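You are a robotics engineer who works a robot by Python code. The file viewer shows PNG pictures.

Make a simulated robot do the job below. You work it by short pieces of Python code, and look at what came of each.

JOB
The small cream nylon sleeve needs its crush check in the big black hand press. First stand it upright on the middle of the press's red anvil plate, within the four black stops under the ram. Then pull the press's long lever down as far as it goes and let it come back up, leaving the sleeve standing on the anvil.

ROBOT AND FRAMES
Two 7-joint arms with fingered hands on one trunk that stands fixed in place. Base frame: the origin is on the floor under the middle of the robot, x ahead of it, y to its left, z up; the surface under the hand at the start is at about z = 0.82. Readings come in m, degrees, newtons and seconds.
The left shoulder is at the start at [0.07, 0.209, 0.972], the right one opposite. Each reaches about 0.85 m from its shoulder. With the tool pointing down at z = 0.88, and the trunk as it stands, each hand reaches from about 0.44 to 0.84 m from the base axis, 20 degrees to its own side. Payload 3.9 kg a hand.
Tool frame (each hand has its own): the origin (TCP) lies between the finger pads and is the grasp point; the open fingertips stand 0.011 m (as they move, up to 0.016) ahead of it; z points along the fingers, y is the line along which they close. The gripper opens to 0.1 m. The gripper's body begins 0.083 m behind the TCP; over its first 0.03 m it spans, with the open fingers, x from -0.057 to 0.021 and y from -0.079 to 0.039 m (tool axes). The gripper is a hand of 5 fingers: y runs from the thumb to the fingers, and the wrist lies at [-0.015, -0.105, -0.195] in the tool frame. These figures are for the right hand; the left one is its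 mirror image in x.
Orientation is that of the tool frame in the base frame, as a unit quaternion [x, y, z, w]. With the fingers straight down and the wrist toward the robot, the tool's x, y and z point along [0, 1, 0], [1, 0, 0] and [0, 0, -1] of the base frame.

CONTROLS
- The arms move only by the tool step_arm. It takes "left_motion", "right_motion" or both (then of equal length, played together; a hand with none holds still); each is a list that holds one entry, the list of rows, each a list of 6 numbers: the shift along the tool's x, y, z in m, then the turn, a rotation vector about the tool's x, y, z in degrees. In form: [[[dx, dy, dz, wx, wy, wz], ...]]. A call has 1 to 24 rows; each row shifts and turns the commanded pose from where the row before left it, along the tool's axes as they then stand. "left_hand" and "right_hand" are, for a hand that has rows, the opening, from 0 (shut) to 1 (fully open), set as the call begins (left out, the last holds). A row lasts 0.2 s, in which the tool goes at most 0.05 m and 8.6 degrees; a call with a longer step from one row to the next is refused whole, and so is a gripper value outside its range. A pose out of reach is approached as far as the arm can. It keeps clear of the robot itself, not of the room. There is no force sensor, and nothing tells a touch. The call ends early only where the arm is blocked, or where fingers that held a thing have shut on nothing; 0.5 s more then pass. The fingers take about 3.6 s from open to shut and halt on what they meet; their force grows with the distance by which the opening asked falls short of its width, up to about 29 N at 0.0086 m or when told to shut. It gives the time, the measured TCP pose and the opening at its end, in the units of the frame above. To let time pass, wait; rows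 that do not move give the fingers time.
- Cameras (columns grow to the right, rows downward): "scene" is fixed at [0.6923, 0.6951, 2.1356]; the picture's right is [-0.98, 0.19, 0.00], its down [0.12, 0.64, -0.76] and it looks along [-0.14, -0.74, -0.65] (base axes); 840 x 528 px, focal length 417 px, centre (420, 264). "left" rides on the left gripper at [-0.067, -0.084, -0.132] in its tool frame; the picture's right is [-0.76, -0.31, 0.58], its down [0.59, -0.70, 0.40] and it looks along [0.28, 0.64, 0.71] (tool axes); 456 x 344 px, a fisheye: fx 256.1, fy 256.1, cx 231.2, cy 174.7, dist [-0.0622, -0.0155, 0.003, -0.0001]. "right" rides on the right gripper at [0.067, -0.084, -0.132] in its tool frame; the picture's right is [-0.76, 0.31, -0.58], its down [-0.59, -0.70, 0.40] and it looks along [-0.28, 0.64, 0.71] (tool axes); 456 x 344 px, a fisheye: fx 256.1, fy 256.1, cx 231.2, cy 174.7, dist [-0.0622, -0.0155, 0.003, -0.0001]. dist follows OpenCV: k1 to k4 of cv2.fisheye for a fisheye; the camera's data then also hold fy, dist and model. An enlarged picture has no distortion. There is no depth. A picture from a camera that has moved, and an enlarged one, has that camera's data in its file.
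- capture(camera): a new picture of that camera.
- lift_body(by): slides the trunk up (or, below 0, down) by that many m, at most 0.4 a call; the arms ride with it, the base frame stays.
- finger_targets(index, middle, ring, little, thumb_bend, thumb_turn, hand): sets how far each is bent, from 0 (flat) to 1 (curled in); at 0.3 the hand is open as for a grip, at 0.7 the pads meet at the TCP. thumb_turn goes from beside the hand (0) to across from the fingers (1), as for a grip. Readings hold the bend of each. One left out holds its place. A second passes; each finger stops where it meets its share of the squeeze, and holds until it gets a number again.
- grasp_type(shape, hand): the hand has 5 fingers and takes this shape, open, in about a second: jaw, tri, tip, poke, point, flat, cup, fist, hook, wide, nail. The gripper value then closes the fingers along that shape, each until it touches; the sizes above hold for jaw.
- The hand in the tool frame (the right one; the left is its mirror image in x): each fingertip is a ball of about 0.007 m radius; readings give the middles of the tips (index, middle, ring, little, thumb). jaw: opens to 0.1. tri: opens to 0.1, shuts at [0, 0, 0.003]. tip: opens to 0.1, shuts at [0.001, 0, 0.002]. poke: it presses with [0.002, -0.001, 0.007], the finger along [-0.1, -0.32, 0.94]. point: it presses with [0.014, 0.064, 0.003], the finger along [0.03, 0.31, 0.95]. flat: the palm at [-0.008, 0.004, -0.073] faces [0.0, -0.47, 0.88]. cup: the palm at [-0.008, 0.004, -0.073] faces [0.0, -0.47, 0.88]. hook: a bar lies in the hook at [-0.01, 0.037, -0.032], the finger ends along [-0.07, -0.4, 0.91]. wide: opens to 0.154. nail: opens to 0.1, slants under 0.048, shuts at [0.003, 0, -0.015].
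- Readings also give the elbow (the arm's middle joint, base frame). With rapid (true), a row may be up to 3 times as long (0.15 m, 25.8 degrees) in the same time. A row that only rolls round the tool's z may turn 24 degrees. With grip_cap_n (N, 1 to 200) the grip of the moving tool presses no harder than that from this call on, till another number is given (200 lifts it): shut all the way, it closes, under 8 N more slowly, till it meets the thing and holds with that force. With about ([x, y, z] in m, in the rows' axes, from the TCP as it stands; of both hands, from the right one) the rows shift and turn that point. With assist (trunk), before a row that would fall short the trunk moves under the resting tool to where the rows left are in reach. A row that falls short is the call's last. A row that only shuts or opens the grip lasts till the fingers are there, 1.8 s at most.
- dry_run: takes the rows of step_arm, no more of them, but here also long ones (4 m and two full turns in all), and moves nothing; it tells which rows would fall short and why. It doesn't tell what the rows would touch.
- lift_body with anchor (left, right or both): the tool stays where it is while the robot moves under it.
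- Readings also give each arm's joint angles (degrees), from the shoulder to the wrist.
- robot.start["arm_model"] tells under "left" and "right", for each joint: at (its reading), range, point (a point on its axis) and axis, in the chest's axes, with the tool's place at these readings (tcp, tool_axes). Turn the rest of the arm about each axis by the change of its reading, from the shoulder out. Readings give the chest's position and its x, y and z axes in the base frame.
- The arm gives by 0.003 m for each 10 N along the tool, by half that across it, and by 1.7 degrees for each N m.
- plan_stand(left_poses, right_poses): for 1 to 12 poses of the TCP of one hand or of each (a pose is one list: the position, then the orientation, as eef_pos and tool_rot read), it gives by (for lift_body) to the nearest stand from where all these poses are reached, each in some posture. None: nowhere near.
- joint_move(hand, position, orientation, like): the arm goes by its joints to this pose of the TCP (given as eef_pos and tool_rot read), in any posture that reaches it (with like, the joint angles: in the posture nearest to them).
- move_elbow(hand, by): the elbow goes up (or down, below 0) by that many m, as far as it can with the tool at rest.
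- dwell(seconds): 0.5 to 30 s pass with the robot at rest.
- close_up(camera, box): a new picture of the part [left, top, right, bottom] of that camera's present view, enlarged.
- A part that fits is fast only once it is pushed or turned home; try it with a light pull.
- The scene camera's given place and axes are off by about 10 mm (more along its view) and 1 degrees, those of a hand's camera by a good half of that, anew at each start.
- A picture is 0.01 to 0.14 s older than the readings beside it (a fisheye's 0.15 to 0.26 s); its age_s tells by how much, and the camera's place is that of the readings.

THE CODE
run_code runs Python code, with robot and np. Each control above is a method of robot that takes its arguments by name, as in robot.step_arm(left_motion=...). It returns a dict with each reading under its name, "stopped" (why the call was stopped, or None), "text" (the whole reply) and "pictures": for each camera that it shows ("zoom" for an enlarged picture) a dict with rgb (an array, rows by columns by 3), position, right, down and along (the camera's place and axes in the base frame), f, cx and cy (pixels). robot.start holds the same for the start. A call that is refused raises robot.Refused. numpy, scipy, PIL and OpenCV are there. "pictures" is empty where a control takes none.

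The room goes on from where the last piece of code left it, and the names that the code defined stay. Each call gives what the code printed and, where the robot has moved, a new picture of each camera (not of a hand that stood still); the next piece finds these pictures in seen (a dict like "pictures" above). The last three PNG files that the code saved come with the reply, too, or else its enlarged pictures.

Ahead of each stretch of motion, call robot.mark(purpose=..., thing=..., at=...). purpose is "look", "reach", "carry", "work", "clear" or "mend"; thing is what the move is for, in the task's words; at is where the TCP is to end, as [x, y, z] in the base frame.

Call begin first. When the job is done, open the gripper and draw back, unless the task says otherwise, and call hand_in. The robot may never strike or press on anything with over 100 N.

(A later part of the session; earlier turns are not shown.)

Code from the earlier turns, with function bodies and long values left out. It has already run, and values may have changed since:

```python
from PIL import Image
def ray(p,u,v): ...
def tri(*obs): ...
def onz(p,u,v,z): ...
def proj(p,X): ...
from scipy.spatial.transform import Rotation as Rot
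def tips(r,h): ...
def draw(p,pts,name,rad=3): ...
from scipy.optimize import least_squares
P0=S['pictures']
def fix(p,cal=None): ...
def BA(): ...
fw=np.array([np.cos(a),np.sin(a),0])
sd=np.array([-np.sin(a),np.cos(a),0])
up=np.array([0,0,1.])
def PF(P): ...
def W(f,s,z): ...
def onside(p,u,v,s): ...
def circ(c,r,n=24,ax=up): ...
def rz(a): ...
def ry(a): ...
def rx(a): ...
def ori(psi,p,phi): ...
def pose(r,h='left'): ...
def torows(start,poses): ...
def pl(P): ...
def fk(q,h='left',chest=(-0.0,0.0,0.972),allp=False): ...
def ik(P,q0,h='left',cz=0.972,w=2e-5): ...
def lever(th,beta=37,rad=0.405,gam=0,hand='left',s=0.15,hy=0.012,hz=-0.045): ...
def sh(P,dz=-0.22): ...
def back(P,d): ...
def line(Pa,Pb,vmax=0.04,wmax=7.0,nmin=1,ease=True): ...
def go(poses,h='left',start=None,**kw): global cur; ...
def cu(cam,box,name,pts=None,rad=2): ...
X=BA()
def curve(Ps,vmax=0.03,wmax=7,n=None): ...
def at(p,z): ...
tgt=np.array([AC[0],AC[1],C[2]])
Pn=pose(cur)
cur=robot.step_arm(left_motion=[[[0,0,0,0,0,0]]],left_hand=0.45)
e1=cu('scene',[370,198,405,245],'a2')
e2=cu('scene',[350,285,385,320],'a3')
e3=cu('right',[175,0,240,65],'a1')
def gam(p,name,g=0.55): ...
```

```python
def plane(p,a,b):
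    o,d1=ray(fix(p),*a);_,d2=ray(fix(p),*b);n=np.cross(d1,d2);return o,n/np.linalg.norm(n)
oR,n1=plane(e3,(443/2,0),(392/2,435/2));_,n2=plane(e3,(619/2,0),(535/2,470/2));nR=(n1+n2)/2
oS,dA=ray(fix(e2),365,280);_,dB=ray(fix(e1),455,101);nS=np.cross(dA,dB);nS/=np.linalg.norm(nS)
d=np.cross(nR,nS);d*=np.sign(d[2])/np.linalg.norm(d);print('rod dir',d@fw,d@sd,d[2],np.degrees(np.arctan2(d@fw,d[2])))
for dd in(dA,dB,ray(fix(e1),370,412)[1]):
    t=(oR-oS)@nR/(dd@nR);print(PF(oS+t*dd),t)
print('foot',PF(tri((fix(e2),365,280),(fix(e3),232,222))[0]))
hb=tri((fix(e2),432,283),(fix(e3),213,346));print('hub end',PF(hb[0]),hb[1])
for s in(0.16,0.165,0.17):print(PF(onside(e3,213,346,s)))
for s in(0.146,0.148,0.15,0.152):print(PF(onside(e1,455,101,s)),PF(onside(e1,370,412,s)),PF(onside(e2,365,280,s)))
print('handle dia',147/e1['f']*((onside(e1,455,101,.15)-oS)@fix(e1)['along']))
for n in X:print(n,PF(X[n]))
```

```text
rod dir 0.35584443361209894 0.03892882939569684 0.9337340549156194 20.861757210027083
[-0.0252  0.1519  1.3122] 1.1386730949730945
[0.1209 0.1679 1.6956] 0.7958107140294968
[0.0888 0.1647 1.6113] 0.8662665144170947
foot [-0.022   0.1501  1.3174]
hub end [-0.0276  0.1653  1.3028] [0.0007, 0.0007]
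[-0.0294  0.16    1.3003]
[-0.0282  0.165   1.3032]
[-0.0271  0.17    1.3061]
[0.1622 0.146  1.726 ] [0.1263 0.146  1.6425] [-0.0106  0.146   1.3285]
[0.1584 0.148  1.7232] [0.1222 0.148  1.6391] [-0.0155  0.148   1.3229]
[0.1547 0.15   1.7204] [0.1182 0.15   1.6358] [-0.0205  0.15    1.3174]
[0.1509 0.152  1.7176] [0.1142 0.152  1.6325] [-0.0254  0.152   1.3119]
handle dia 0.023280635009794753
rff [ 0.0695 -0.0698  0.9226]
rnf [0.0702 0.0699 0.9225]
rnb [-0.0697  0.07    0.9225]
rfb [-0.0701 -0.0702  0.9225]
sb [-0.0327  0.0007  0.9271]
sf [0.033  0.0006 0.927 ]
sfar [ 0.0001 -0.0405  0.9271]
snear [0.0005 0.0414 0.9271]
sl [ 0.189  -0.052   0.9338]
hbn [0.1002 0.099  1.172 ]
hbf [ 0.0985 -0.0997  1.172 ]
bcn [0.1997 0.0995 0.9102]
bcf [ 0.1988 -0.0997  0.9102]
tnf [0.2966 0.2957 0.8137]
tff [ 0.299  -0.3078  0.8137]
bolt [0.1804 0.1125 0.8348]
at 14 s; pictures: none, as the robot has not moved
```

```python
PIV=np.array([-0.029,1.300])
np.set_printoptions(precision=3,suppress=True,linewidth=160)
def sim(path,q,h,cz=1.195,show=None):
    out=[]
    for P in path:
        q,e=ik(P,q,h,cz);out.append((q,e))
    return out
qR=np.array(cur['right_joint angles']);qL=np.array(cur['left_joint angles'])
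def upP(P):return sh(P,0.223)
ths=list(range(23,150,6))
for h,b,g in [('right',10,15),('right',10,-15),('right',0,-15),('right',25,-15),('left',50,0),('left',15,0)]:
    L=[lever(t,b,gam=g,hand=h) for t in ths]
    wr=L[0][0]+L[0][1]@np.array([0.015 if h=='left' else -0.015,-0.105,-0.195])
    print(h,b,g,round(np.linalg.norm(wr-[0.07,0.209 if h=='left' else -0.209,1.195]),3))
    st=upP(pose(cur,h));pre=[]
    if h=='left':
        mid=(st[0]+0.2*sd+0.1*fw+[0,0,0.05],st[1]);pre=line(st,mid,ease=False);st=mid
    pre+=line(st,back(L[0],0.09),ease=False)+line(back(L[0],0.09),L[0],ease=False)
    o=sim(pre+L,qR if h=='right' else qL,h)
    Q=np.array([x[0] for x in o]);print(' pre max step',abs(np.diff(Q[:len(pre)],axis=0)).max().round(),'arc max step',abs(np.diff(Q[len(pre):],axis=0)).max().round())
    for t,(q,e) in list(zip(ths,o[len(pre):]))[::3]:
        print('  ',t,q.round(),round(e,3),fk(q,h,(0,0,1.195),True)[2][3])
```

```text
right 10 15 0.662
 pre max step 10.0 arc max step 47.0
   23 [150. -19.  11.  11.   4. -61. 110.] 0.025 [ 0.232 -0.109  1.414]
   41 [148. -23.  62.  19. -61. -67. 118.] 0.0 [ 0.215 -0.072  1.405]
   59 [158. -23.  55.  51. -73. -62. 136.] 0.0 [ 0.18  -0.074  1.427]
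   77 [ 147.  -23.   66.   67. -101.  -78.  147.] 0.0 [ 0.22  -0.071  1.401]
   95 [ 127.  -23.   66.   77. -121.  -95.  148.] 0.0 [ 0.281 -0.072  1.339]
   113 [ 114.  -23.   54.   82. -134. -103.  148.] 0.0 [ 0.312 -0.076  1.283]
   131 [ 105.  -22.   36.   83. -143. -106.  148.] 0.0 [ 0.328 -0.085  1.24 ]
   149 [  97.  -19.   18.   79. -151. -107.  148.] 0.0 [ 0.341 -0.107  1.199]
right 10 -15 0.598
 pre max step 24.0 arc max step 10.0
   23 [155.   0.  50.  47. -82. -24. 126.] 0.0 [ 0.207 -0.187  1.449]
   41 [ 162.   -6.   47.   62. -110.  -25.  150.] 0.0 [ 0.177 -0.157  1.459]
   59 [ 162.  -11.   50.   75. -129.  -35.  160.] 0.0 [ 0.175 -0.133  1.454]
   77 [ 159.  -17.   50.   85. -139.  -45.  163.] 0.0 [ 0.183 -0.102  1.44 ]
   95 [ 152.  -23.   47.   91. -146.  -56.  160.] 0.0 [ 0.21  -0.078  1.412]
   113 [ 137.  -23.   41.   95. -155.  -66.  149.] 0.0 [ 0.264 -0.08   1.368]
   131 [ 125.  -23.   28.   96. -164.  -72.  143.] 0.0 [ 0.298 -0.084  1.322]
   149 [ 115.  -23.   13.   93. -164.  -77.  134.] 0.016 [ 0.321 -0.09   1.278]
right 0 -15 0.603
 pre max step 10.0 arc max step 51.0
   23 [159.  -3.  35.  43. -13. -17.  70.] 0.0 [ 0.198 -0.177  1.453]
   41 [169. -13.  29.  60. -18.  -5.  68.] 0.0 [ 0.15  -0.13   1.462]
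   59 [ 164.  -10.   48.   73. -115.  -19.  143.] 0.0 [ 0.166 -0.138  1.459]
   77 [ 160.  -14.   51.   83. -131.  -31.  148.] 0.0 [ 0.181 -0.116  1.446]
   95 [ 155.  -21.   48.   91. -140.  -42.  149.] 0.0 [ 0.199 -0.085  1.423]
   113 [ 142.  -23.   43.   95. -146.  -54.  142.] 0.0 [ 0.246 -0.078  1.384]
   131 [ 128.  -22.   32.   97. -154.  -62.  133.] 0.0 [ 0.29  -0.084  1.337]
   149 [ 118.  -22.   17.   95. -161.  -67.  128.] 0.0 [ 0.317 -0.093  1.294]
right 25 -15 0.6
 pre max step 16.0 arc max step 6.0
   23 [ 153.   -4.   54.   45. -106.  -41.  151.] 0.0 [ 0.216 -0.164  1.441]
   41 [ 158.   -9.   51.   61. -122.  -47.  165.] 0.0 [ 0.194 -0.141  1.448]
   59 [ 159.  -15.   50.   74. -133.  -56.  172.] 0.0 [ 0.187 -0.11   1.441]
   77 [ 153.  -21.   49.   83. -143.  -67.  172.] 0.0 [ 0.204 -0.086  1.42 ]
   95 [ 141.  -23.   46.   89. -154.  -77.  165.] 0.0 [ 0.248 -0.078  1.383]
   113 [ 128.  -23.   36.   92. -164.  -83.  157.] 0.003 [ 0.287 -0.08   1.337]
   131 [ 118.  -23.   26.   93. -164.  -89.  147.] 0.028 [ 0.312 -0.084  1.294]
   149 [ 107.  -23.    9.   90. -164.  -96.  143.] 0.047 [ 0.33  -0.092  1.245]
left 50 0 0.578
 pre max step 43.0 arc max step 136.0
   23 [150.  19.  65.  57. -80. -18. -31.] 0.0 [0.221 0.279 1.432]
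   41 [ 126.   49.   97.   93. -149.  -32.   27.] 0.0 [0.238 0.408 1.321]
   59 [  74.   55.  147.  114. -164.  -41.   31.] 0.018 [0.247 0.437 1.169]
   77 [  63.   70.  147.  130. -164.  -65.   69.] 0.076 [0.183 0.474 1.165]
   95 [ 127.   54.   37.  123. -164. -138.  172.] 0.016 [0.231 0.431 1.288]
   113 [  79.   49.   81.  114. -164. -150.  172.] 0.06 [0.274 0.409 1.149]
   131 [  59.   33.   99.  101. -164. -148.  172.] 0.112 [0.294 0.342 1.068]
   149 [  55.   15.  106.   82. -164. -138.  172.] 0.162 [0.308 0.255 1.037]
left 15 0 0.613
 pre max step 43.0 arc max step 29.0
   23 [154.  -3.  51.  36. -72. -57.  -2.] 0.0 [0.21  0.169 1.445]
   41 [170.  23.  45.  83. -99. -55.  44.] 0.0 [0.138 0.3   1.461]
   59 [ 170.   46.   45.  111. -121.  -69.   77.] 0.0 [0.128 0.402 1.403]
   77 [ 164.   63.   40.  130. -138.  -84.  108.] 0.0 [0.133 0.456 1.332]
   95 [ 144.   65.   37.  136. -151. -104.  144.] 0.0 [0.169 0.463 1.292]
   113 [  94.   60.   67.  128. -159. -125.  172.] 0.0 [0.238 0.444 1.195]
   131 [  58.   42.   99.  114. -164. -126.  172.] 0.042 [0.27  0.381 1.075]
   149 [  52.   24.  107.   96. -164. -117.  172.] 0.091 [0.292 0.298 1.032]
at 14 s; pictures: none, as the robot has not moved
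```

```python
for h,b,g,q0 in [('right',10,-12,[155,0,50,47,80,24,-60]),('right',22,-12,[155,0,50,47,60,40,-60]),('left',15,0,[154,0,50,40,80,57,140]),('left',25,0,[154,0,50,40,80,57,140]),('left',25,0,[154,0,50,40,80,57,-160])]:
    L=[lever(t,b,gam=g,hand=h) for t in ths]
    print(h,b,g)
    o=sim([back(L[0],0.09)]+L,np.array(q0,float),h)
    Q=np.array([x[0] for x in o]);print(' pre',Q[0].round(),'arc max step',abs(np.diff(Q[1:],axis=0)).max().round())
    for t,(q,e) in list(zip(ths,o[1:]))[::3]:
        print('  ',t,q.round(),round(e,3),fk(q,h,(0,0,1.195),True)[2][3])
for b in (5,10,15,20,25):
  for g in (-8,-15):
    L=[lever(t,b,gam=g,hand='right') for t in range(23,160,8)]
    path=[sh(back(L[0],0.09))]+[sh(P) for P in L]
    r=robot.dry_run(right_motion=[torows(pose(cur,'right'),path)])
    print(b,g,r['text'].split('\n')[0][:250])
```

```text
right 10 -12
 pre [167.  15.  50.  67.  84.  29. -66.] arc max step 9.0
   23 [154.  -0.  54.  44.  88.  29. -73.] 0.0 [ 0.213 -0.184  1.446]
   41 [162.  -7.  47.  61.  65.  27. -51.] 0.0 [ 0.177 -0.152  1.458]
   59 [165. -14.  47.  74.  42.  34. -38.] 0.0 [ 0.161 -0.118  1.455]
   77 [165. -22.  46.  84.  25.  43. -35.] 0.0 [ 0.158 -0.079  1.439]
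   95 [150. -23.  48.  91.   7.  59. -54.] 0.0 [ 0.214 -0.077  1.409]
   113 [135. -23.  42.  95. -10.  69. -69.] 0.0 [ 0.266 -0.078  1.363]
   131 [123. -23.  28.  95. -23.  75. -79.] 0.0 [ 0.302 -0.084  1.316]
   149 [113. -22.  12.  92. -33.  78. -85.] 0.0 [ 0.325 -0.096  1.274]
right 22 -12
 pre [168.  12.  53.  71.  56.  44. -48.] arc max step 7.0
   23 [153.  -4.  55.  43.  61.  41. -57.] 0.0 [ 0.217 -0.164  1.441]
   41 [159. -10.  50.  60.  43.  44. -43.] 0.0 [ 0.188 -0.138  1.45 ]
   59 [162. -18.  47.  73.  28.  51. -36.] 0.0 [ 0.17  -0.1    1.444]
   77 [157. -23.  48.  83.  10.  63. -42.] 0.0 [ 0.189 -0.077  1.424]
   95 [142. -23.  47.  89. -11.  76. -59.] 0.0 [ 0.243 -0.076  1.386]
   113 [129. -23.  38.  92. -28.  82. -71.] 0.0 [ 0.286 -0.079  1.338]
   131 [118. -23.  23.  91. -40.  86. -79.] 0.0 [ 0.314 -0.087  1.292]
   149 [108. -20.   7.  87. -50.  86. -84.] 0.0 [ 0.335 -0.108  1.253]
left 15 0
 pre [163.  -8.  51.  39.  79.  65. 148.] arc max step 29.0
   23 [155.  -4.  50.  36.  79.  57. 147.] 0.0 [0.209 0.168 1.446]
   41 [143.  34.  85.  83.  23.  78. 172.] 0.0 [0.226 0.345 1.397]
   59 [ 98.  49. 129. 111. -11.  95. 172.] 0.0 [0.272 0.411 1.243]
   77 [ 68.  44. 147. 125. -40. 112. 172.] 0.038 [0.282 0.397 1.136]
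   95 [ 50.  33. 147. 131. -74. 131. 172.] 0.084 [0.276 0.354 1.053]
   113 [  48.   31.  130.  126. -113.  164.  172.] 0.12 [0.274 0.339 1.036]
   131 [  39.   14.  134.  116. -123.  164.  172.] 0.176 [0.264 0.256 0.985]
   149 [  36.   -2.  138.  105. -124.  164.  172.] 0.247 [0.258 0.178 0.977]
left 25 0
 pre [167.   4.  54.  59.  74.  53. 159.] arc max step 33.0
   23 [156.   5.  54.  48.  76.  45. 154.] 0.0 [0.202 0.212 1.453]
   41 [133.  40.  96.  89.  17.  69. 172.] 0.0 [0.244 0.37  1.361]
   59 [ 83.  47. 143. 114. -14.  81. 172.] 0.0 [0.281 0.407 1.193]
   77 [ 65.  42. 147. 126. -46. 106. 172.] 0.058 [0.286 0.388 1.122]
   95 [ 48.  31. 147. 131. -78. 125. 172.] 0.103 [0.276 0.344 1.043]
   113 [  50.   32.  124.  124. -122.  164.  172.] 0.13 [0.276 0.342 1.041]
   131 [  40.   15.  129.  113. -131.  164.  172.] 0.185 [0.266 0.26  0.988]
   149 [  37.   -1.  133.  102. -132.  164.  172.] 0.255 [0.26  0.183 0.978]
left 25 0
 pre [ 170.    7.   49.   71.   57.   46. -172.] arc max step 19.0
   23 [ 170.   -5.   23.   61.   87.   23. -172.] 0.026 [0.147 0.174 1.472]
   41 [ 170.   28.   44.   89.   41.   45. -154.] 0.0 [0.137 0.326 1.451]
   59 [ 170.   50.   42.  115.    7.   63. -131.] 0.0 [0.127 0.417 1.387]
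   77 [ 163.   64.   34.  130.  -23.   84. -113.] 0.0 [0.134 0.46  1.324]
   95 [145.  59.  30. 134. -51. 114. -97.] 0.0 [0.185 0.447 1.312]
   113 [120.  38.  33. 123. -70. 153. -91.] 0.0 [0.288 0.371 1.294]
   131 [ 78.  33.  66. 101. -99. 164. -99.] 0.0 [0.32  0.341 1.132]
   149 [ 66.   8.  73.  69. -83. 152. -68.] 0.0 [0.33  0.222 1.069]
5 -8 right hand would fall short: row 9, 10, 11, 12, 13, 14, 15, 16, 17, 18, 19 (row 9: the arm would meet the other arm; short by 0.06 m and 8.0 degrees; another posture of the arm reaches the last pose; with assist the robot looks for a place from which
5 -15 right hand would fall short: row 9, 10, 11, 12, 13, 14, 15, 16, 17, 18, 19 (row 9: the arm would meet the other arm; short by 0.058 m and 8.0 degrees; another posture of the arm reaches the last pose; with assist the robot looks for a place from whic
10 -8 right hand would fall short: row 8, 9, 10, 11, 12, 13, 14, 15, 16, 17, 18, 19 (row 8: the arm would meet the other arm; short by 0.019 m and 3.0 degrees; another posture of the arm reaches the last pose; with assist the robot looks for a place from w
10 -15 right hand would fall short: row 8, 9, 10, 11, 12, 13, 14, 15, 16, 17, 18, 19 (row 8: the arm would meet the other arm; short by 0.027 m and 4.0 degrees; another posture of the arm reaches the last pose; with assist the robot looks for a place from w
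15 -8 right hand would fall short: row 8, 9, 10, 11, 12, 13, 14, 15, 16, 17, 18, 19 (row 8: the arm would meet the robot's body; short by 0.033 m and 5.0 degrees; another posture of the arm reaches the last pose; with assist the robot looks for a place fro
15 -15 right hand would fall short: row 8, 9, 10, 11, 12, 13, 14, 15, 16, 17, 18, 19 (row 8: the arm would meet the other arm; short by 0.047 m and 6.0 degrees; another posture of the arm reaches the last pose; with assist the robot looks for a place from w
20 -8 right hand would fall short: row 8, 9, 10, 11, 12, 13, 14, 15, 16, 17, 18, 19 (row 8: the arm would meet the robot's body; short by 0.047 m and 6.0 degrees; another posture of the arm reaches the last pose; with assist the robot looks for a place fro
20 -15 right hand would fall short: row 8, 9, 10, 11, 12, 13, 14, 15, 16, 17, 18, 19 (row 8: the arm would meet the other arm; short by 0.062 m and 8.0 degrees; another posture of the arm reaches the last pose; with assist the robot looks for a place from w
25 -8 right hand would fall short: row 8, 9, 10, 11, 12, 13, 14, 15, 16, 17, 18, 19 (row 8: the arm would meet the other arm; short by 0.062 m and 8.0 degrees; another posture of the arm reaches the last pose; with assist the robot looks for a place from w
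25 -15 right hand would fall short: row 7, 8, 9, 10, 11, 12, 13, 14, 15, 16, 17, 18, 19 (row 7: the arm would meet the other arm; short by 0.014 m and 2.0 degrees; another posture of the arm reaches the last pose; with assist the robot looks for a place fro
at 14 s; pictures: scene
```

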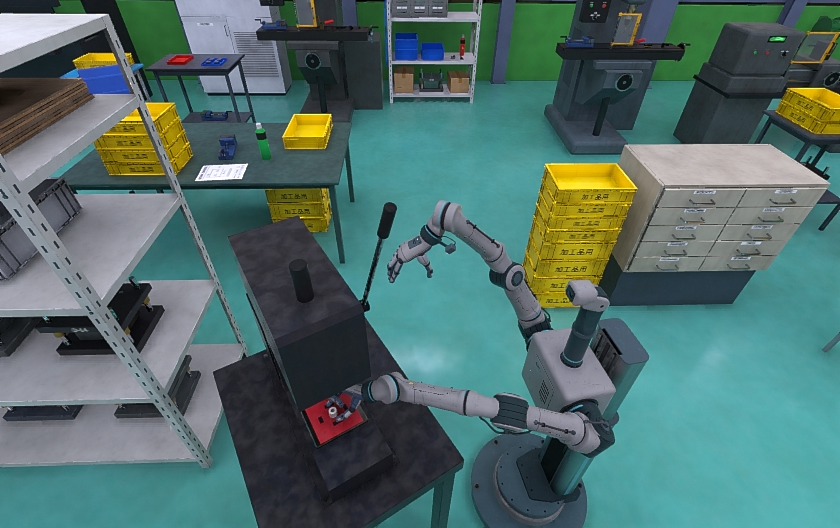

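```python
Lf=fix(P0['left'])
for uv in[(263,263),(250,196),(150,295),(70,306)]:print(uv,onz(Lf,*uv,0))
for z in(0.8,0.9,1.0,1.1,1.2):print(z,onz(Lf,33,60,z),onz(Lf,130,122,z),onz(Lf,0,92,z))
gam(P0['left'],'a1',0.6)
```

```text
(263, 263) [0.96  0.739 0.   ]
(250, 196) [1.445 0.631 0.   ]
(150, 295) [1.167 1.873 0.   ]
(70, 306) [1.591 4.159 0.   ]
0.8 [-3.043 -1.705  0.8  ] [1.976 0.925 0.8  ] [-1.751 -1.535  0.8  ]
0.9 [-2.49  -1.413  0.9  ] [1.732 0.8   0.9  ] [-1.403 -1.27   0.9  ]
1.0 [-1.937 -1.121  1.   ] [1.489 0.674 1.   ] [-1.055 -1.005  1.   ]
1.1 [-1.384 -0.829  1.1  ] [1.245 0.549 1.1  ] [-0.707 -0.74   1.1  ]
1.2 [-0.831 -0.538  1.2  ] [1.002 0.423 1.2  ] [-0.359 -0.475  1.2  ]
at 14 s; pictures: a1.png
```

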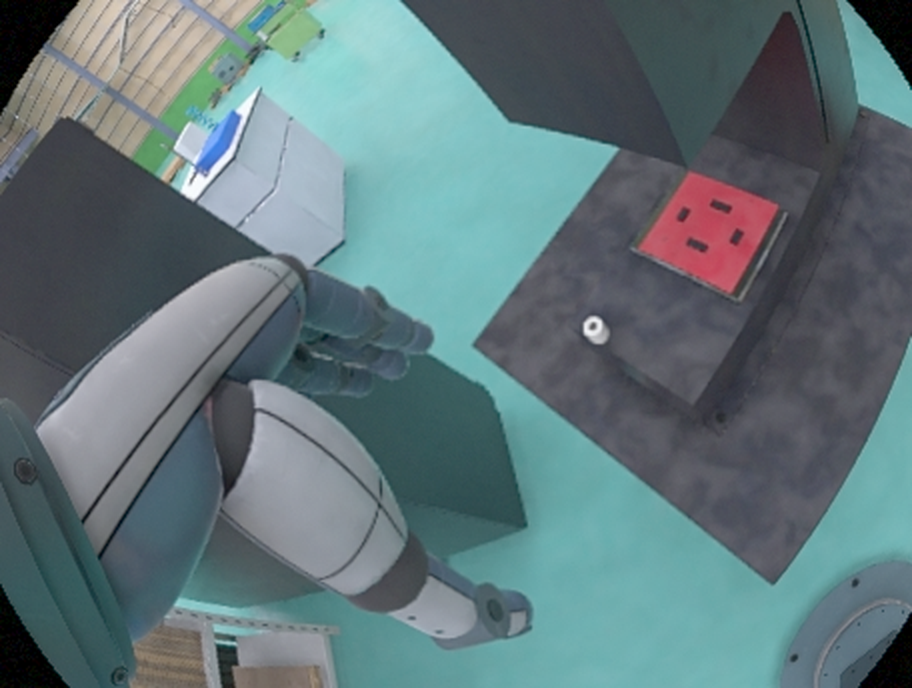

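```python
Pn=pose(cur)
PK=(np.array([0.49,0.53,1.0]),ori(-68,3,50))
wayL=[Pn,(Pn[0]+0.035*sd+[0,0,0.016],Pn[1]),(Pn[0]+0.08*sd+0.05*fw+[0,0,0.035],Pn[1]),PK]
psL=curve(wayL,vmax=0.045);print(len(psL),max(np.linalg.norm(r[:3]) for r in torows(Pn,psL)))
print(robot.dry_run(left_motion=[torows(Pn,psL)])['text'])
Q=np.array([x[0] for x in sim(psL,qL,'left',0.9728)]);print(Q.round()[::2])
Z=[0.]*6
for b in (0,5,10,15,20,25):
  for g in (-8,-15):
    L=[lever(t,b,gam=g,hand='right') for t in range(23,160,8)]
    path=[sh(back(L[0],0.09))]+[sh(P) for P in L]
    rl=torows(Pn,wayL[1:]);rr=torows(pose(cur,'right'),path)
    r=robot.dry_run(left_motion=[rl+[Z]*len(rr)],right_motion=[[Z]*len(rl)+rr])
    print(b,g,r['text'].split('\n')[0][:190])
```

```text
22 0.04240203617584442
every row is in reach
left fingertips at the last pose, as now bent (base frame): [[0.505, 0.504, 1.0], [0.466, 0.535, 1.029], [0.469, 0.542, 1.045], [0.469, 0.542, 1.057], [0.482, 0.56, 0.997]]
[[125.  -7.  33.  52. -55. -22. -15.]
 [136.  -8.  28.  65. -56. -17.  -6.]
 [150.  -8.  22.  83. -58.  -9.  -1.]
 [161.  -6.  18.  97. -60.  -1.  -2.]
 [170.   2.  15. 110. -64.   3.  -6.]
 [170.  40.  25. 120. -90. -24.   5.]
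 [170.  74.  33. 126. -81. -49. -14.]
 [170.  96.  41. 125. -71. -69. -29.]
 [170. 107.  48. 118. -62. -82. -40.]
 [170. 109.  52. 108. -55. -90. -49.]
 [170. 108.  54.  97. -50. -94. -57.]]
0 -8 every row is in reach
0 -15 right hand would fall short: row 22 (row 22: the arm would meet the robot's body; short by 0.022 m and 3.0 degrees; another posture of the arm reaches the last pose; with assist the robot lo
5 -8 every row is in reach
5 -15 right hand would fall short: row 20, 21, 22 (row 20: the arm would meet the robot's body; short by 0.024 m and 3.0 degrees; another posture of the arm reaches the last pose; with assist the 
10 -8 right hand would fall short: row 21, 22 (row 21: the arm would meet the robot's body; short by 0.045 m and 6.0 degrees; another posture of the arm reaches the last pose; with assist the robo
10 -15 right hand would fall short: row 19, 20, 21, 22 (row 19: the arm would meet the robot's body; short by 0.052 m and 7.0 degrees; another posture of the arm reaches the last pose; with assist 
15 -8 right hand would fall short: row 19, 20, 21, 22 (row 19: the arm would meet the robot's body; short by 0.01 m and 1.0 degrees; another posture of the arm reaches the last pose; with assist t
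15 -15 right hand would fall short: row 17, 18, 19, 20, 21, 22 (row 17: the arm would meet the robot's body; short by 0.008 m and 1.0 degrees; another posture of the arm reaches the last pose; with
20 -8 right hand would fall short: row 18, 19, 20, 21, 22 (row 18: the arm would meet the robot's body; short by 0.017 m and 2.0 degrees; another posture of the arm reaches the last pose; with ass
20 -15 right hand would fall short: row 16, 17, 18, 19, 20, 21, 22 (row 16: the arm would meet the robot's body; short by 0.005 m and 1.0 degrees; another posture of the arm reaches the last pose; 
25 -8 right hand would fall short: row 17, 18, 19, 20, 21, 22 (row 17: the arm would meet the robot's body; short by 0.016 m and 2.0 degrees; another posture of the arm reaches the last pose; with
25 -15 right hand would fall short: row 16, 17, 18, 19, 20, 21, 22 (row 16: the arm would meet the robot's body; short by 0.057 m and 7.0 degrees; another posture of the arm reaches the last pose;
at 14 s; pictures: scene
```

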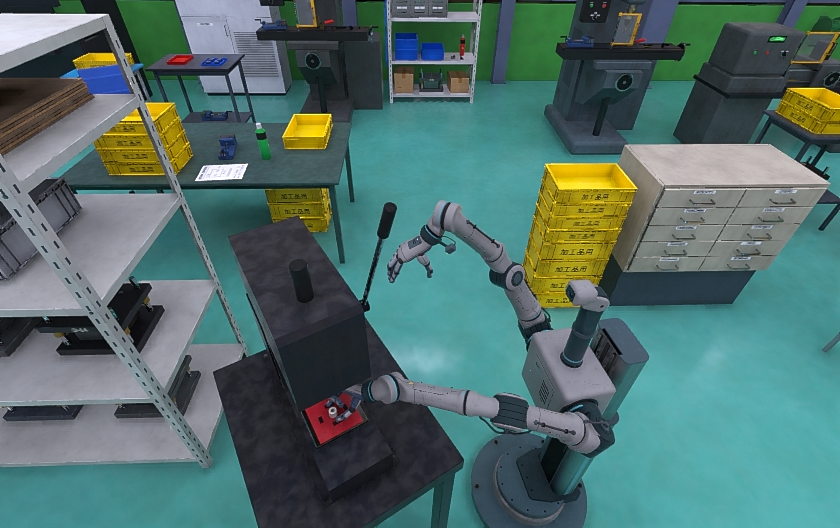

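```python
PK=(np.array([0.51,0.53,0.99]),Pn[1])
wayL=[Pn,(Pn[0]+0.035*sd+[0,0,0.016],Pn[1]),(Pn[0]+0.065*sd+0.05*fw+[0,0,0.035],Pn[1]),(np.array([0.66,0.27,0.985]),Pn[1]),PK]
psL=curve(wayL,vmax=0.045)
t=robot.dry_run(left_motion=[torows(Pn,psL)])['text'];print(len(psL),t)
assert t.startswith('every')
robot.mark(purpose='clear',thing='cream nylon sleeve',at=[float(v) for v in PK[0]])
go(psL)
f1=cu('right',[75,72,165,165],'a1',circ(tgt,0.012),1)
f2=cu('scene',[310,390,360,435],'a2',circ(tgt,0.012),1)
```

```text
22 every row is in reach
left fingertips at the last pose, as now bent (base frame): [[0.528, 0.505, 0.99], [0.485, 0.532, 1.018], [0.486, 0.54, 1.035], [0.486, 0.539, 1.046], [0.499, 0.559, 0.987]]
t 18.6 stopped None pos [0.511 0.532 0.991] err mm [0.9 2.1 0.6] rot err 0.29 gap 0.0495 q [152.0, 104.1, 63.8, 95.7, -53.2, -79.9, -62.6] chest [0.0002, -0.0004, 0.9722]
at 19 s; pictures: scene, left, a1.png, a2.png
```

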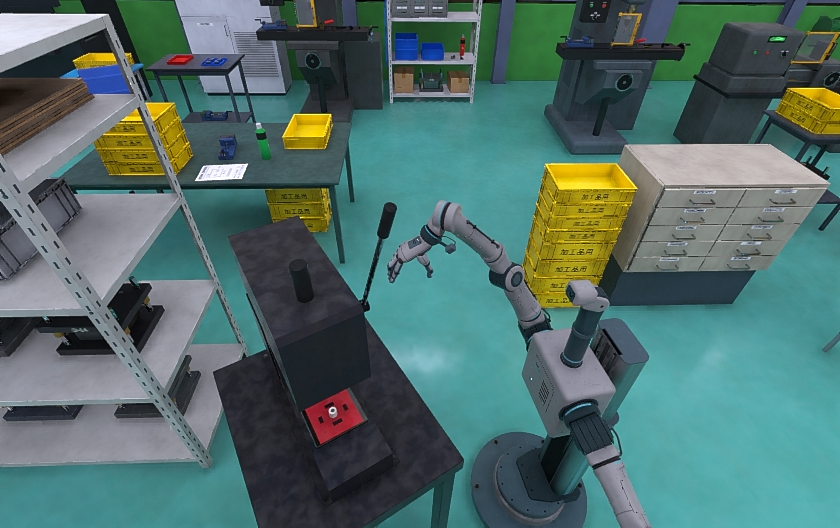

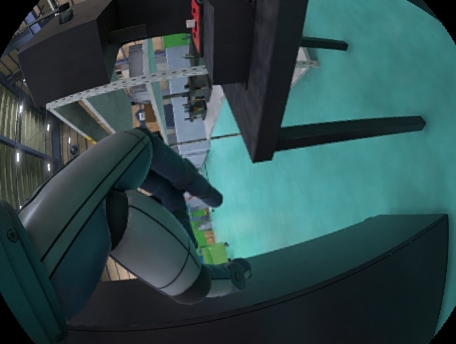

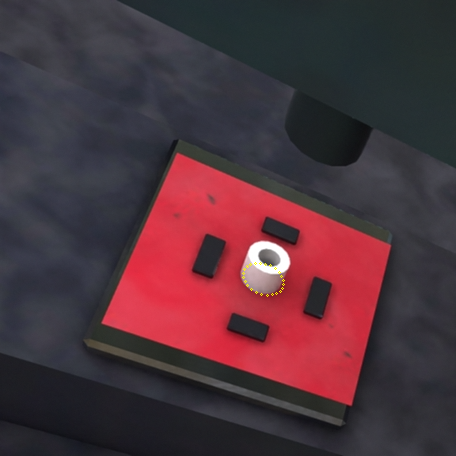

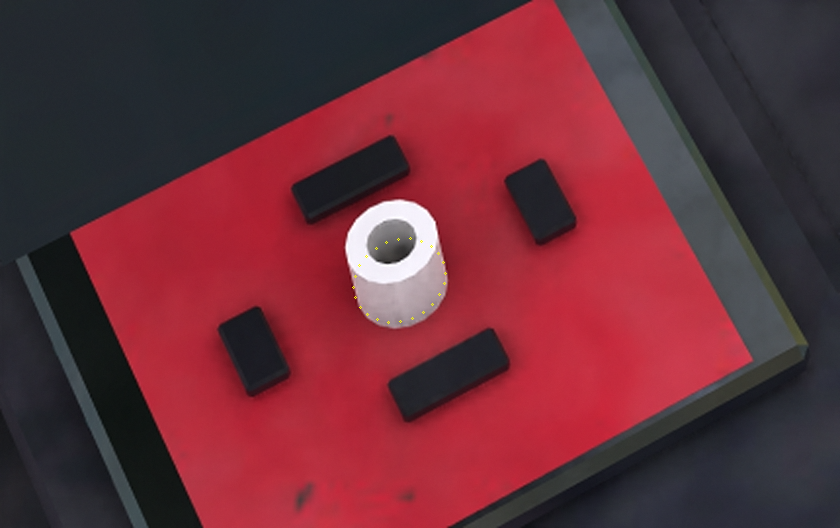

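```python
g0=cu('left',[20,0,130,70],'a0')
H0=lever(23,5,gam=-8,hand='right')
robot.mark(purpose='reach',thing="press's long lever",at=[float(v) for v in H0[0]])
cur=robot.lift_body(by=0.22)
print(cur['text'])
def lp(th,r,s=0.151):t=np.radians(th);return W(PIV[0]+r*np.sin(t),s,PIV[1]+r*np.cos(t))
for c in('left','right'):
    p=robot.capture(camera=c)['pictures'][c];p['cam']=c
    print(c,[proj(fix(p),lp(23,r)) for r in(0,0.365,0.455)],proj(fix(p),tgt))
```

```text
t: 21.6
left_eef_pos: [0.5115, 0.5312, 1.2093]
left_tool_rot: [0.872, 0.222, 0.43, -0.078]
left_finger_gap: 0.0495
left_shape: tip
left_bend: [0.5, 0.91, 0.94, 0.96, 0.52, 1.0]
left_fingertips: [[0.0, 0.0302, 0.0037], [0.0092, -0.0117, -0.0321], [0.024, -0.0175, -0.0402], [0.0343, -0.0163, -0.0494], [-0.0002, -0.03, 0.0032]]
left_joint angles: [152.0, 104.1, 63.7, 95.7, -53.3, -80.0, -62.5]
left_elbow: [0.0618, 0.4919, 1.1476]
right_eef_pos: [0.5287, -0.2072, 1.5116]
right_tool_rot: [0.707, 0.707, 0.0, 0.0]
right_finger_gap: 0.0998
right_shape: jaw
right_bend: [0.3, 0.3, 0.3, 0.3, 0.3, 0.98]
right_fingertips: [[0.0066, 0.0553, 0.0001], [-0.0108, 0.0575, 0.0039], [-0.0277, 0.0575, 0.0], [-0.0431, 0.052, -0.0212], [0.0006, -0.0573, 0.0031]]
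right_joint angles: [156.6, 7.9, 30.0, 23.7, 12.7, -123.1, 47.0]
right_elbow: [0.2062, -0.2324, 1.4463]
trunk travel left (down, up): [-0.834, 0.006]
chest position: [0.0005, 0.0002, 1.1904]
chest axes: [[1.0, 0.0, -0.0009], [0.0, 1.0, -0.0004], [0.0009, 0.0004, 1.0]]
left [array([135.986, -16.701]), array([13.61, 38.99]), array([-10.381,  58.138])] [268.531  20.076]
right [array([133.313, 146.99 ]), array([135.664, -93.249]), array([ 160.842, -138.931])] [103.207 163.399]
at 22 s; pictures: scene, right, left, a0.png
```

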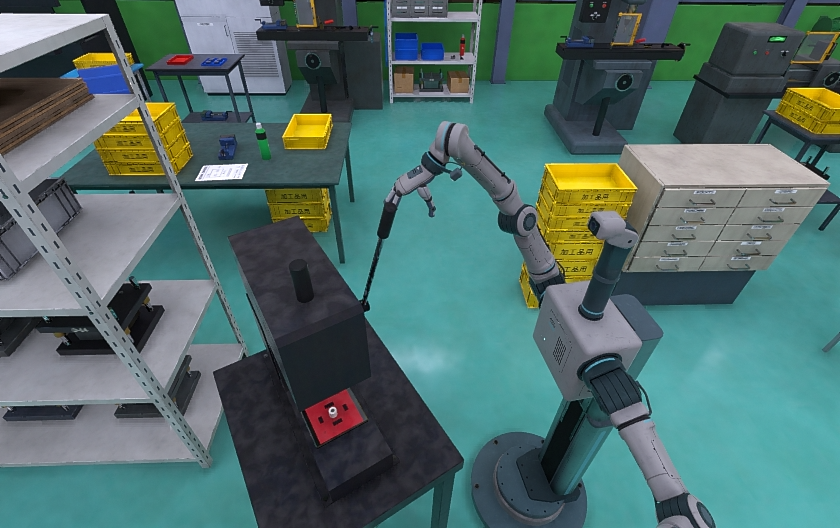

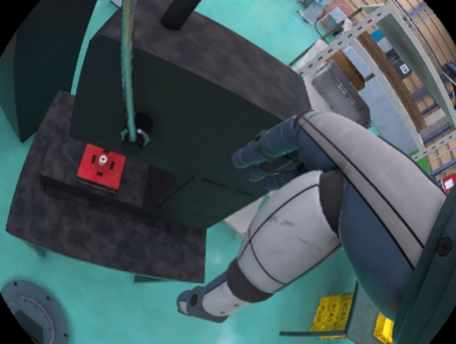

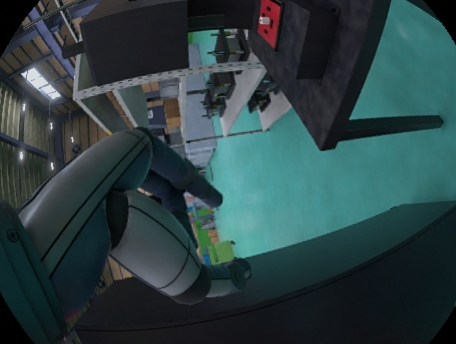

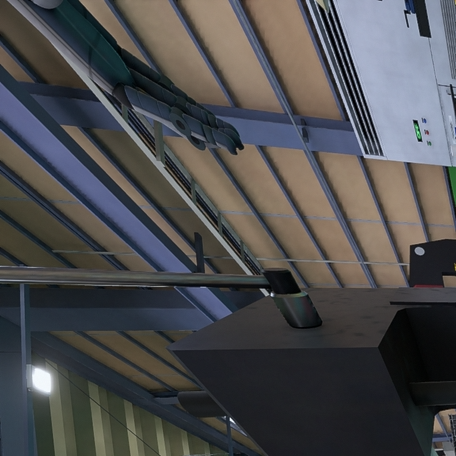

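```python
rodp=[lp(23,r) for r in np.arange(0,0.46,0.02)]
draw(fix(g0),rodp+circ(lp(0,0,0.165),0.018,ax=sd),'a0',1)
g1=cu('right',[100,0,170,160],'a1',rodp+circ(lp(0,0,0.165),0.018,ax=sd),1)
g2=cu('right',[70,105,170,200],'a2',rodp+circ(lp(0,0,0.165),0.018,ax=sd)+[X[n] for n in('rff','rnf','rnb','rfb')],1)
```

```text
at 22 s; pictures: a0.png, a1.png, a2.png
```

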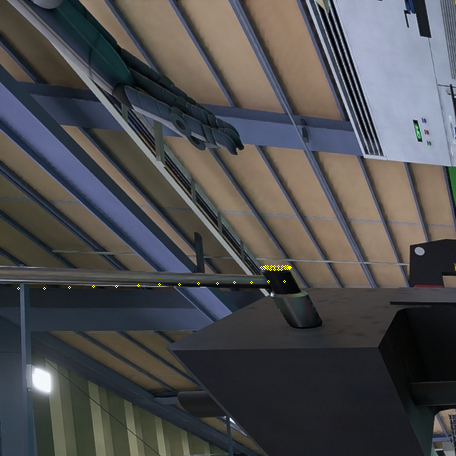

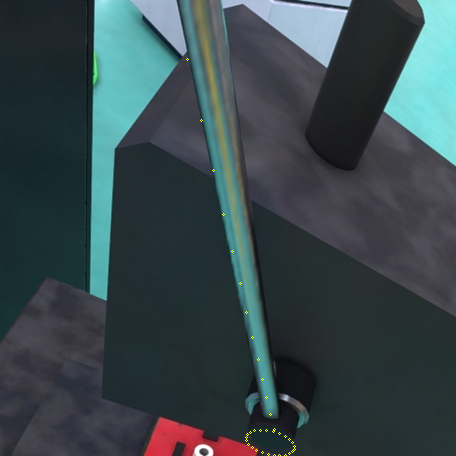

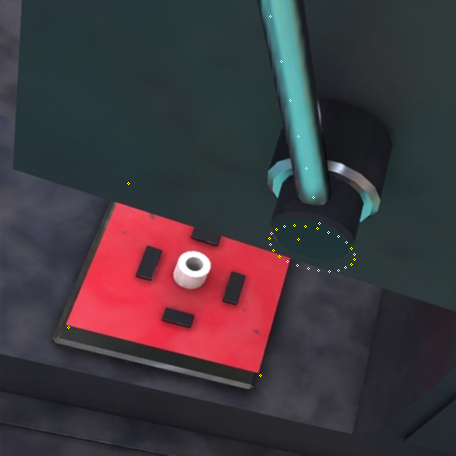

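```python
RO=[(g0,0,274.5),(g0,260,282),(g1,201,0),(g2,279,0),(g2,313,190),(e3,265.5,0),(e3,231.7,226),(e2,365,280),(e2,440,0),(e1,354,455),(e1,455,101)]
def rodres(x):
    f0,s0,th,sp=x;P=W(f0,s0,1.30);t=np.radians(th)
    dd=(np.sin(t)*fw+np.cos(t)*up)+np.tan(np.radians(sp))*sd;r=[]
    for p,u,v in RO:
        o,d=ray(fix(p),u,v);n=np.cross(d,dd);r.append((P-o)@n/np.linalg.norm(n))
    return np.array(r)
s=least_squares(rodres,[-0.029,0.151,21,2]);print(s.x,s.fun*1000)
f0,s0,TH0,SPL=s.x
def lp(th,r):t=np.radians(th);return W(PIV[0]+r*np.sin(t),s0+r*np.tan(np.radians(SPL)),PIV[1]+r*np.cos(t))
hb=tri((fix(e2),432,283),(fix(e3),213,346),(fix(g2),312,247),(fix(g0),277,271));print('hub end',PF(hb[0]),hb[1])
PIV=np.array([f0,1.30])
rr=np.arange(0.25,0.5,0.001)
for uv in((455,101),(370,412)):
    e=[np.linalg.norm(proj(fix(e1),lp(TH0,r))-uv) for r in rr];print(rr[np.argmin(e)],min(e),lp(TH0,rr[np.argmin(e)]))
```

```text
[-0.029  0.15  20.407  2.628] [ 0.654  0.564 -1.03   0.256  0.432 -0.343 -0.568 -0.693 -0.265 -0.124 -0.625]
hub end [-0.028  0.164  1.302] [0.0019, 0.0008, 0.0009, 0.0023]
0.42000000000000015 3.9239834575064383 [0.605 0.02  1.694]
0.33100000000000007 4.956894059877536 [ 0.62  -0.007  1.61 ]
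at 22 s; pictures: none, as the robot has not moved
```

```python
PIV=np.array([-0.0285,1.301])
def lever(th,beta=5,gam=-6,rad=0.375,hp=(-0.018,0.002,-0.055)):
    t=np.radians(th);er=np.sin(t)*fw+np.cos(t)*up;et=np.cos(t)*fw-np.sin(t)*up
    a=np.radians(SPL);ex=np.cos(a)*er+np.sin(a)*sd
    R=np.array([ex,-et,np.cross(ex,-et)]).T@rx(37-beta)
    R=R@Rot.from_rotvec(np.radians(gam)*np.array([0,-0.47,0.883])).as_matrix()
    return lp(th,rad)-R@np.array(hp),R
Pr=pose(cur,'right');qR=np.array(cur['right_joint angles'])
for b in (-8,-3,0,5,10,15):
  for g in (0,-4,-8):
    L=[lever(t,b,g) for t in np.arange(TH0,160,8)]
    path=[back(L[0],0.10)]+L
    r=robot.dry_run(right_motion=[torows(Pr,path)])
    wr=L[0][0]+L[0][1]@np.array([-0.015,-0.105,-0.195])
    pre=line(Pr,path[0],ease=False)
    Q=np.array([x[0] for x in sim(pre+L,qR,'right',1.192)])[len(pre):]
    print(b,g,round(np.linalg.norm(wr-[0.07,-0.209,1.192]),3),'min|j6|',abs(Q[:,5]).min().round(),'step',abs(np.diff(Q,axis=0)).max().round(),'j5',Q[:,4].min().round(),'j7',Q[:,6].max().round(),r['text'].split('\n')[0][:120])
```

```text
-8 0 0.619 min|j6| 20.0 step 29.0 j5 -146.0 j7 136.0 right hand would fall short: row 1 (row 1: the arm is stretched; short by 0.229 m and 70.0 degrees; another posture of t
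-8 -4 0.612 min|j6| 15.0 step 31.0 j5 -149.0 j7 139.0 every row is in reach
-8 -8 0.605 min|j6| 9.0 step 44.0 j5 -152.0 j7 141.0 every row is in reach
-3 0 0.614 min|j6| 20.0 step 30.0 j5 -152.0 j7 145.0 every row is in reach
-3 -4 0.606 min|j6| 14.0 step 36.0 j5 -155.0 j7 150.0 every row is in reach
-3 -8 0.6 min|j6| 8.0 step 50.0 j5 -158.0 j7 149.0 every row is in reach
0 0 0.611 min|j6| 20.0 step 27.0 j5 -155.0 j7 151.0 every row is in reach
0 -4 0.604 min|j6| 14.0 step 30.0 j5 -158.0 j7 154.0 every row is in reach
0 -8 0.597 min|j6| 9.0 step 33.0 j5 -162.0 j7 155.0 every row is in reach
5 0 0.608 min|j6| 22.0 step 21.0 j5 -160.0 j7 158.0 every row is in reach
5 -4 0.601 min|j6| 18.0 step 19.0 j5 -163.0 j7 162.0 every row is in reach
5 -8 0.594 min|j6| 12.0 step 24.0 j5 -164.0 j7 165.0 right hand would fall short: row 19 (row 19: the arm would meet the robot's body; short by 0.059 m and 8.0 degrees; anot
10 0 0.606 min|j6| 28.0 step 13.0 j5 -164.0 j7 165.0 every row is in reach
10 -4 0.599 min|j6| 28.0 step 11.0 j5 -164.0 j7 168.0 right hand would fall short: row 18, 19 (row 18: the arm would meet the robot's body; short by 0.01 m and 1.0 degrees; a
10 -8 0.592 min|j6| 27.0 step 11.0 j5 -164.0 j7 166.0 right hand would fall short: row 17, 18, 19 (row 17: the arm would meet the robot's body; short by 0.031 m and 4.0 degre
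15 0 0.606 min|j6| 38.0 step 9.0 j5 -164.0 j7 169.0 right hand would fall short: row 18, 19 (row 18: the arm would meet the robot's body; short by 0.004 m and 0.0 degrees; 
15 -4 0.598 min|j6| 36.0 step 8.0 j5 -164.0 j7 171.0 right hand would fall short: row 17, 18, 19 (row 17: the arm would meet the robot's body; short by 0.024 m and 3.0 degre
15 -8 0.592 min|j6| 34.0 step 9.0 j5 -164.0 j7 169.0 right hand would fall short: row 16, 17, 18, 19 (row 16: the arm would meet the robot's body; short by 0.037 m and 5.0 d
at 22 s; pictures: scene
```

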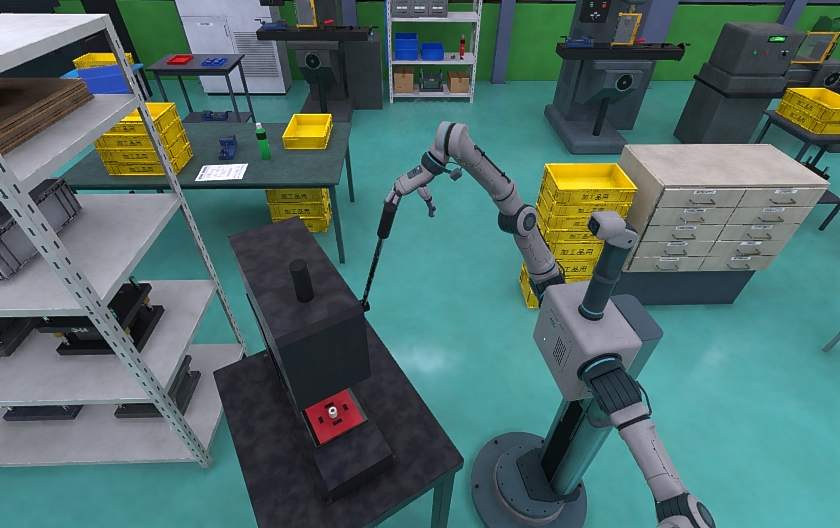

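```python
def LV(t,**k):return lever(t,10,0,**k)
H0=LV(TH0)
PRE=LV(TH0,hp=(-0.018,-0.012,0.01))
ps=line(Pr,PRE,vmax=0.045,wmax=8.0);print(len(ps))
hpts=np.array([[x,y,z] for x in(-0.059,0.02) for y,z in((0.071,-0.03),(0.05,0.004),(0.03,-0.08),(-0.05,-0.09))]+[[0.057,0,-0.04],[0.067,-0.084,-0.132]])
rod=np.array([lp(TH0,r) for r in np.arange(0,0.425,0.005)])
print([round(min(np.linalg.norm(rod-(p+R@h),axis=1).min() for h in hpts),3) for p,R in ps])
print([round(min(PF(p+R@h)[1] for h in hpts),3) for p,R in ps])
t=robot.dry_run(right_motion=[torows(Pr,ps+[H0])])['text'];print(t);assert t.startswith('every')
robot.mark(purpose='reach',thing="press's long lever",at=[float(v) for v in H0[0]])
cur=robot.grasp_type(shape='hook',hand='right')
print(cur['right_fingertips'],cur['right_bend'],cur['right_finger_gap'])
go(ps,'right',start=Pr)
hp_=[lp(TH0,r) for r in(0.33,0.375,0.42)]
h1=cu('scene',[360,180,460,260],'a1',hp_+list(tips(cur,'right')))
h2=cu('right',[120,90,360,300],'a2',hp_+list(tips(cur,'right')))
```

```text
15
[np.float64(0.149), np.float64(0.142), np.float64(0.133), np.float64(0.124), np.float64(0.114), np.float64(0.104), np.float64(0.095), np.float64(0.086), np.float64(0.079), np.float64(0.073), np.float64(0.069), np.float64(0.066), np.float64(0.063), np.float64(0.061), np.float64(0.06)]
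[np.float64(0.245), np.float64(0.24), np.float64(0.234), np.float64(0.228), np.float64(0.221), np.float64(0.213), np.float64(0.205), np.float64(0.195), np.float64(0.185), np.float64(0.175), np.float64(0.167), np.float64(0.16), np.float64(0.154), np.float64(0.148), np.float64(0.142)]
every row is in reach
right fingertips at the last pose, as now bent (base frame): [[0.682, 0.021, 1.687], [0.689, 0.018, 1.671], [0.689, 0.01, 1.655], [0.675, -0.008, 1.643], [0.603, 0.09, 1.643]]
[[0.0084, 0.0422, -0.0093], [-0.0105, 0.0461, -0.0022], [-0.0293, 0.0448, -0.0071], [-0.0474, 0.033, -0.0221], [0.0493, 0.0478, -0.0401]] [0.47, 0.4, 0.41, 0.54, 0.73, 0.19] 0.04
t 26.8 stopped None pos [ 0.61  -0.003  1.676] err mm [-1.82  -0.74   1.621] rot err 0.36 gap 0.0399 q [169.5, 3.4, 31.7, 55.5, -36.1, -28.7, 107.5] chest [-0.0002, -0.0004, 1.1918]
at 27 s; pictures: scene, right, a1.png, a2.png
```

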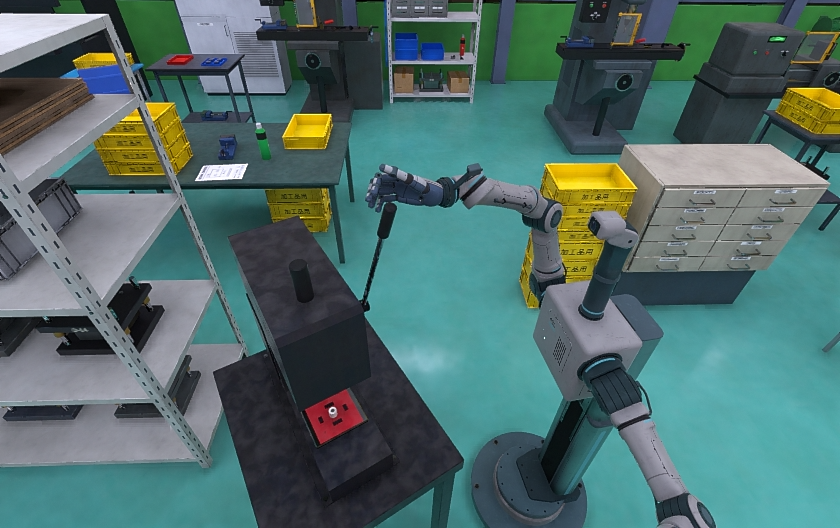

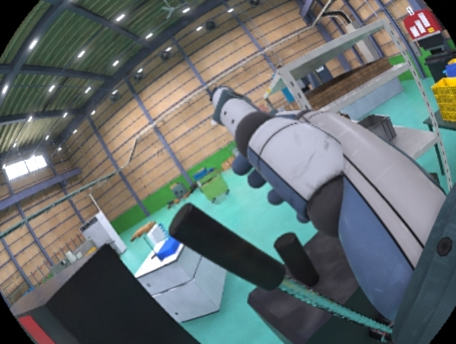

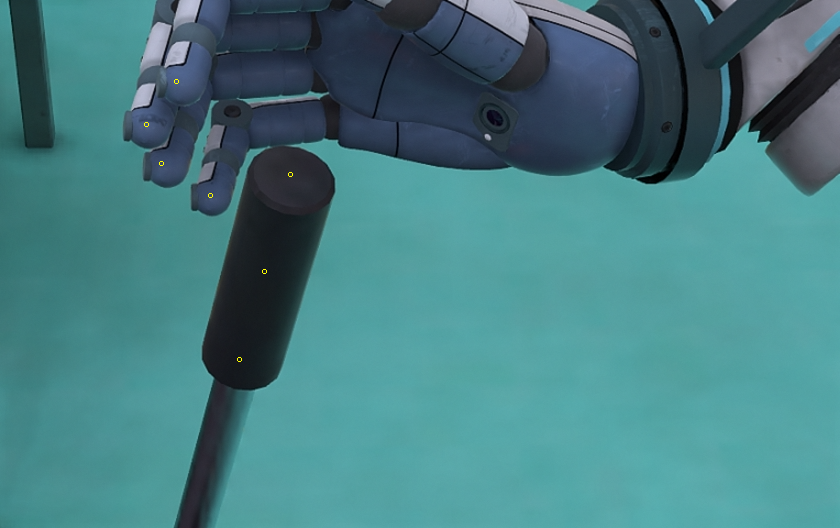

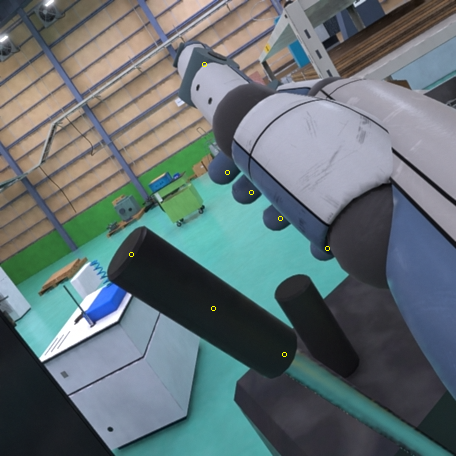

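```python
def LV(t,**k):return lever(t,10,0,rad=0.383,**k)
H0=LV(TH0)
Pr=pose(cur,'right')
ps=line(Pr,H0,vmax=0.018)
t=robot.dry_run(right_motion=[torows(Pr,ps+[LV(a) for a in np.arange(TH0+7,150,7)])])['text'];print(t);assert t.startswith('every')
robot.mark(purpose='reach',thing="press's long lever",at=[float(v) for v in H0[0]])
go(ps,'right')
h3=cu('scene',[350,185,440,255],'a1',hp_+list(tips(cur,'right')))
h4=cu('right',[160,60,400,280],'a2',hp_+list(tips(cur,'right')))
```

```text
every row is in reach
right fingertips at the last pose, as now bent (base frame): [[0.63, 0.129, 0.965], [0.642, 0.123, 0.981], [0.64, 0.109, 0.995], [0.629, 0.09, 1.009], [0.592, 0.157, 0.943]]
t 28.5 stopped None pos [0.643 0.055 1.671] err mm [-0.364 -1.032  1.446] rot err 0.27 gap 0.0399 q [158.7, -7.3, 31.7, 37.5, -33.1, -33.6, 109.1] chest [-0.0006, -0.001, 1.1918]
at 28 s; pictures: scene, right, a1.png, a2.png
```

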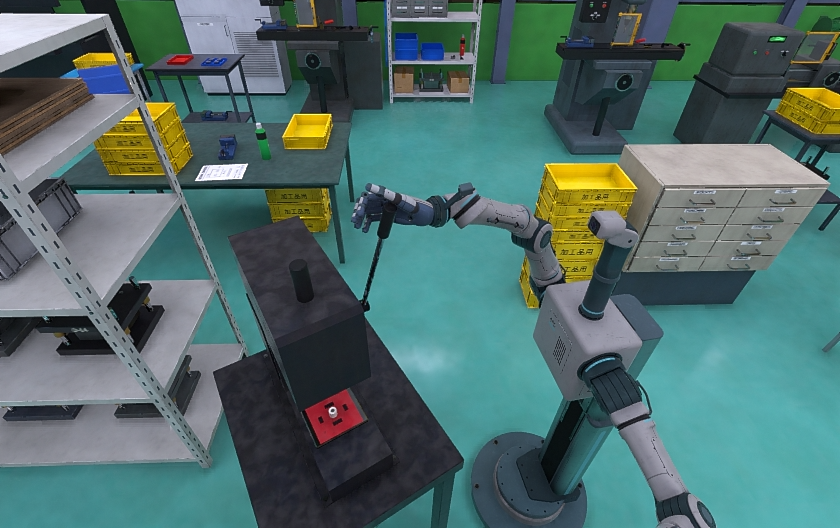

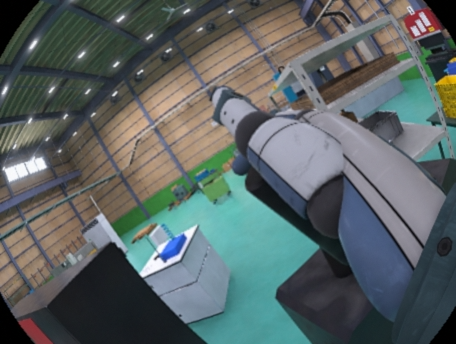

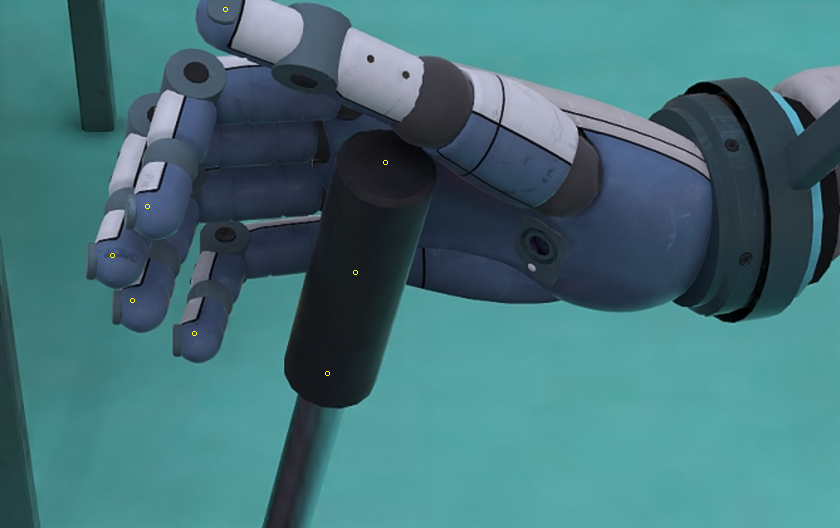

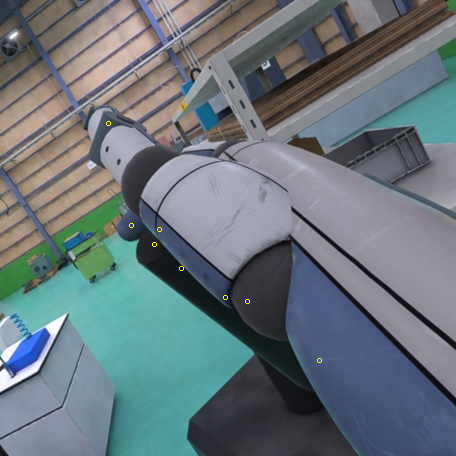

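```python
cur=robot.step_arm(right_motion=[[[0,0,0,0,0,0]]],right_hand=0.0,grip_cap_n=25)
print(cur['t'],cur['stopped'],cur['right_finger_gap'],cur['right_fingertips'],cur['right_eef_pos'],cur['right_bend'])
h3=cu('scene',[350,185,440,255],'a1',hp_+list(tips(cur,'right')))
h5=cu('left',[185,0,295,70],'a2');gam(h5,'a2',0.6)
```

```text
30.6 None 0.0047 [[0.0071, -0.0072, -0.04], [-0.0112, -0.0094, -0.0391], [-0.0258, -0.0103, -0.04], [-0.0452, -0.0007, -0.0363], [0.0506, 0.0472, -0.0401]] [0.6451, 0.0582, 1.669] [0.94, 0.94, 0.91, 0.83, 0.73, 0.13]
at 31 s; pictures: scene, right, a1.png, a2.png
```

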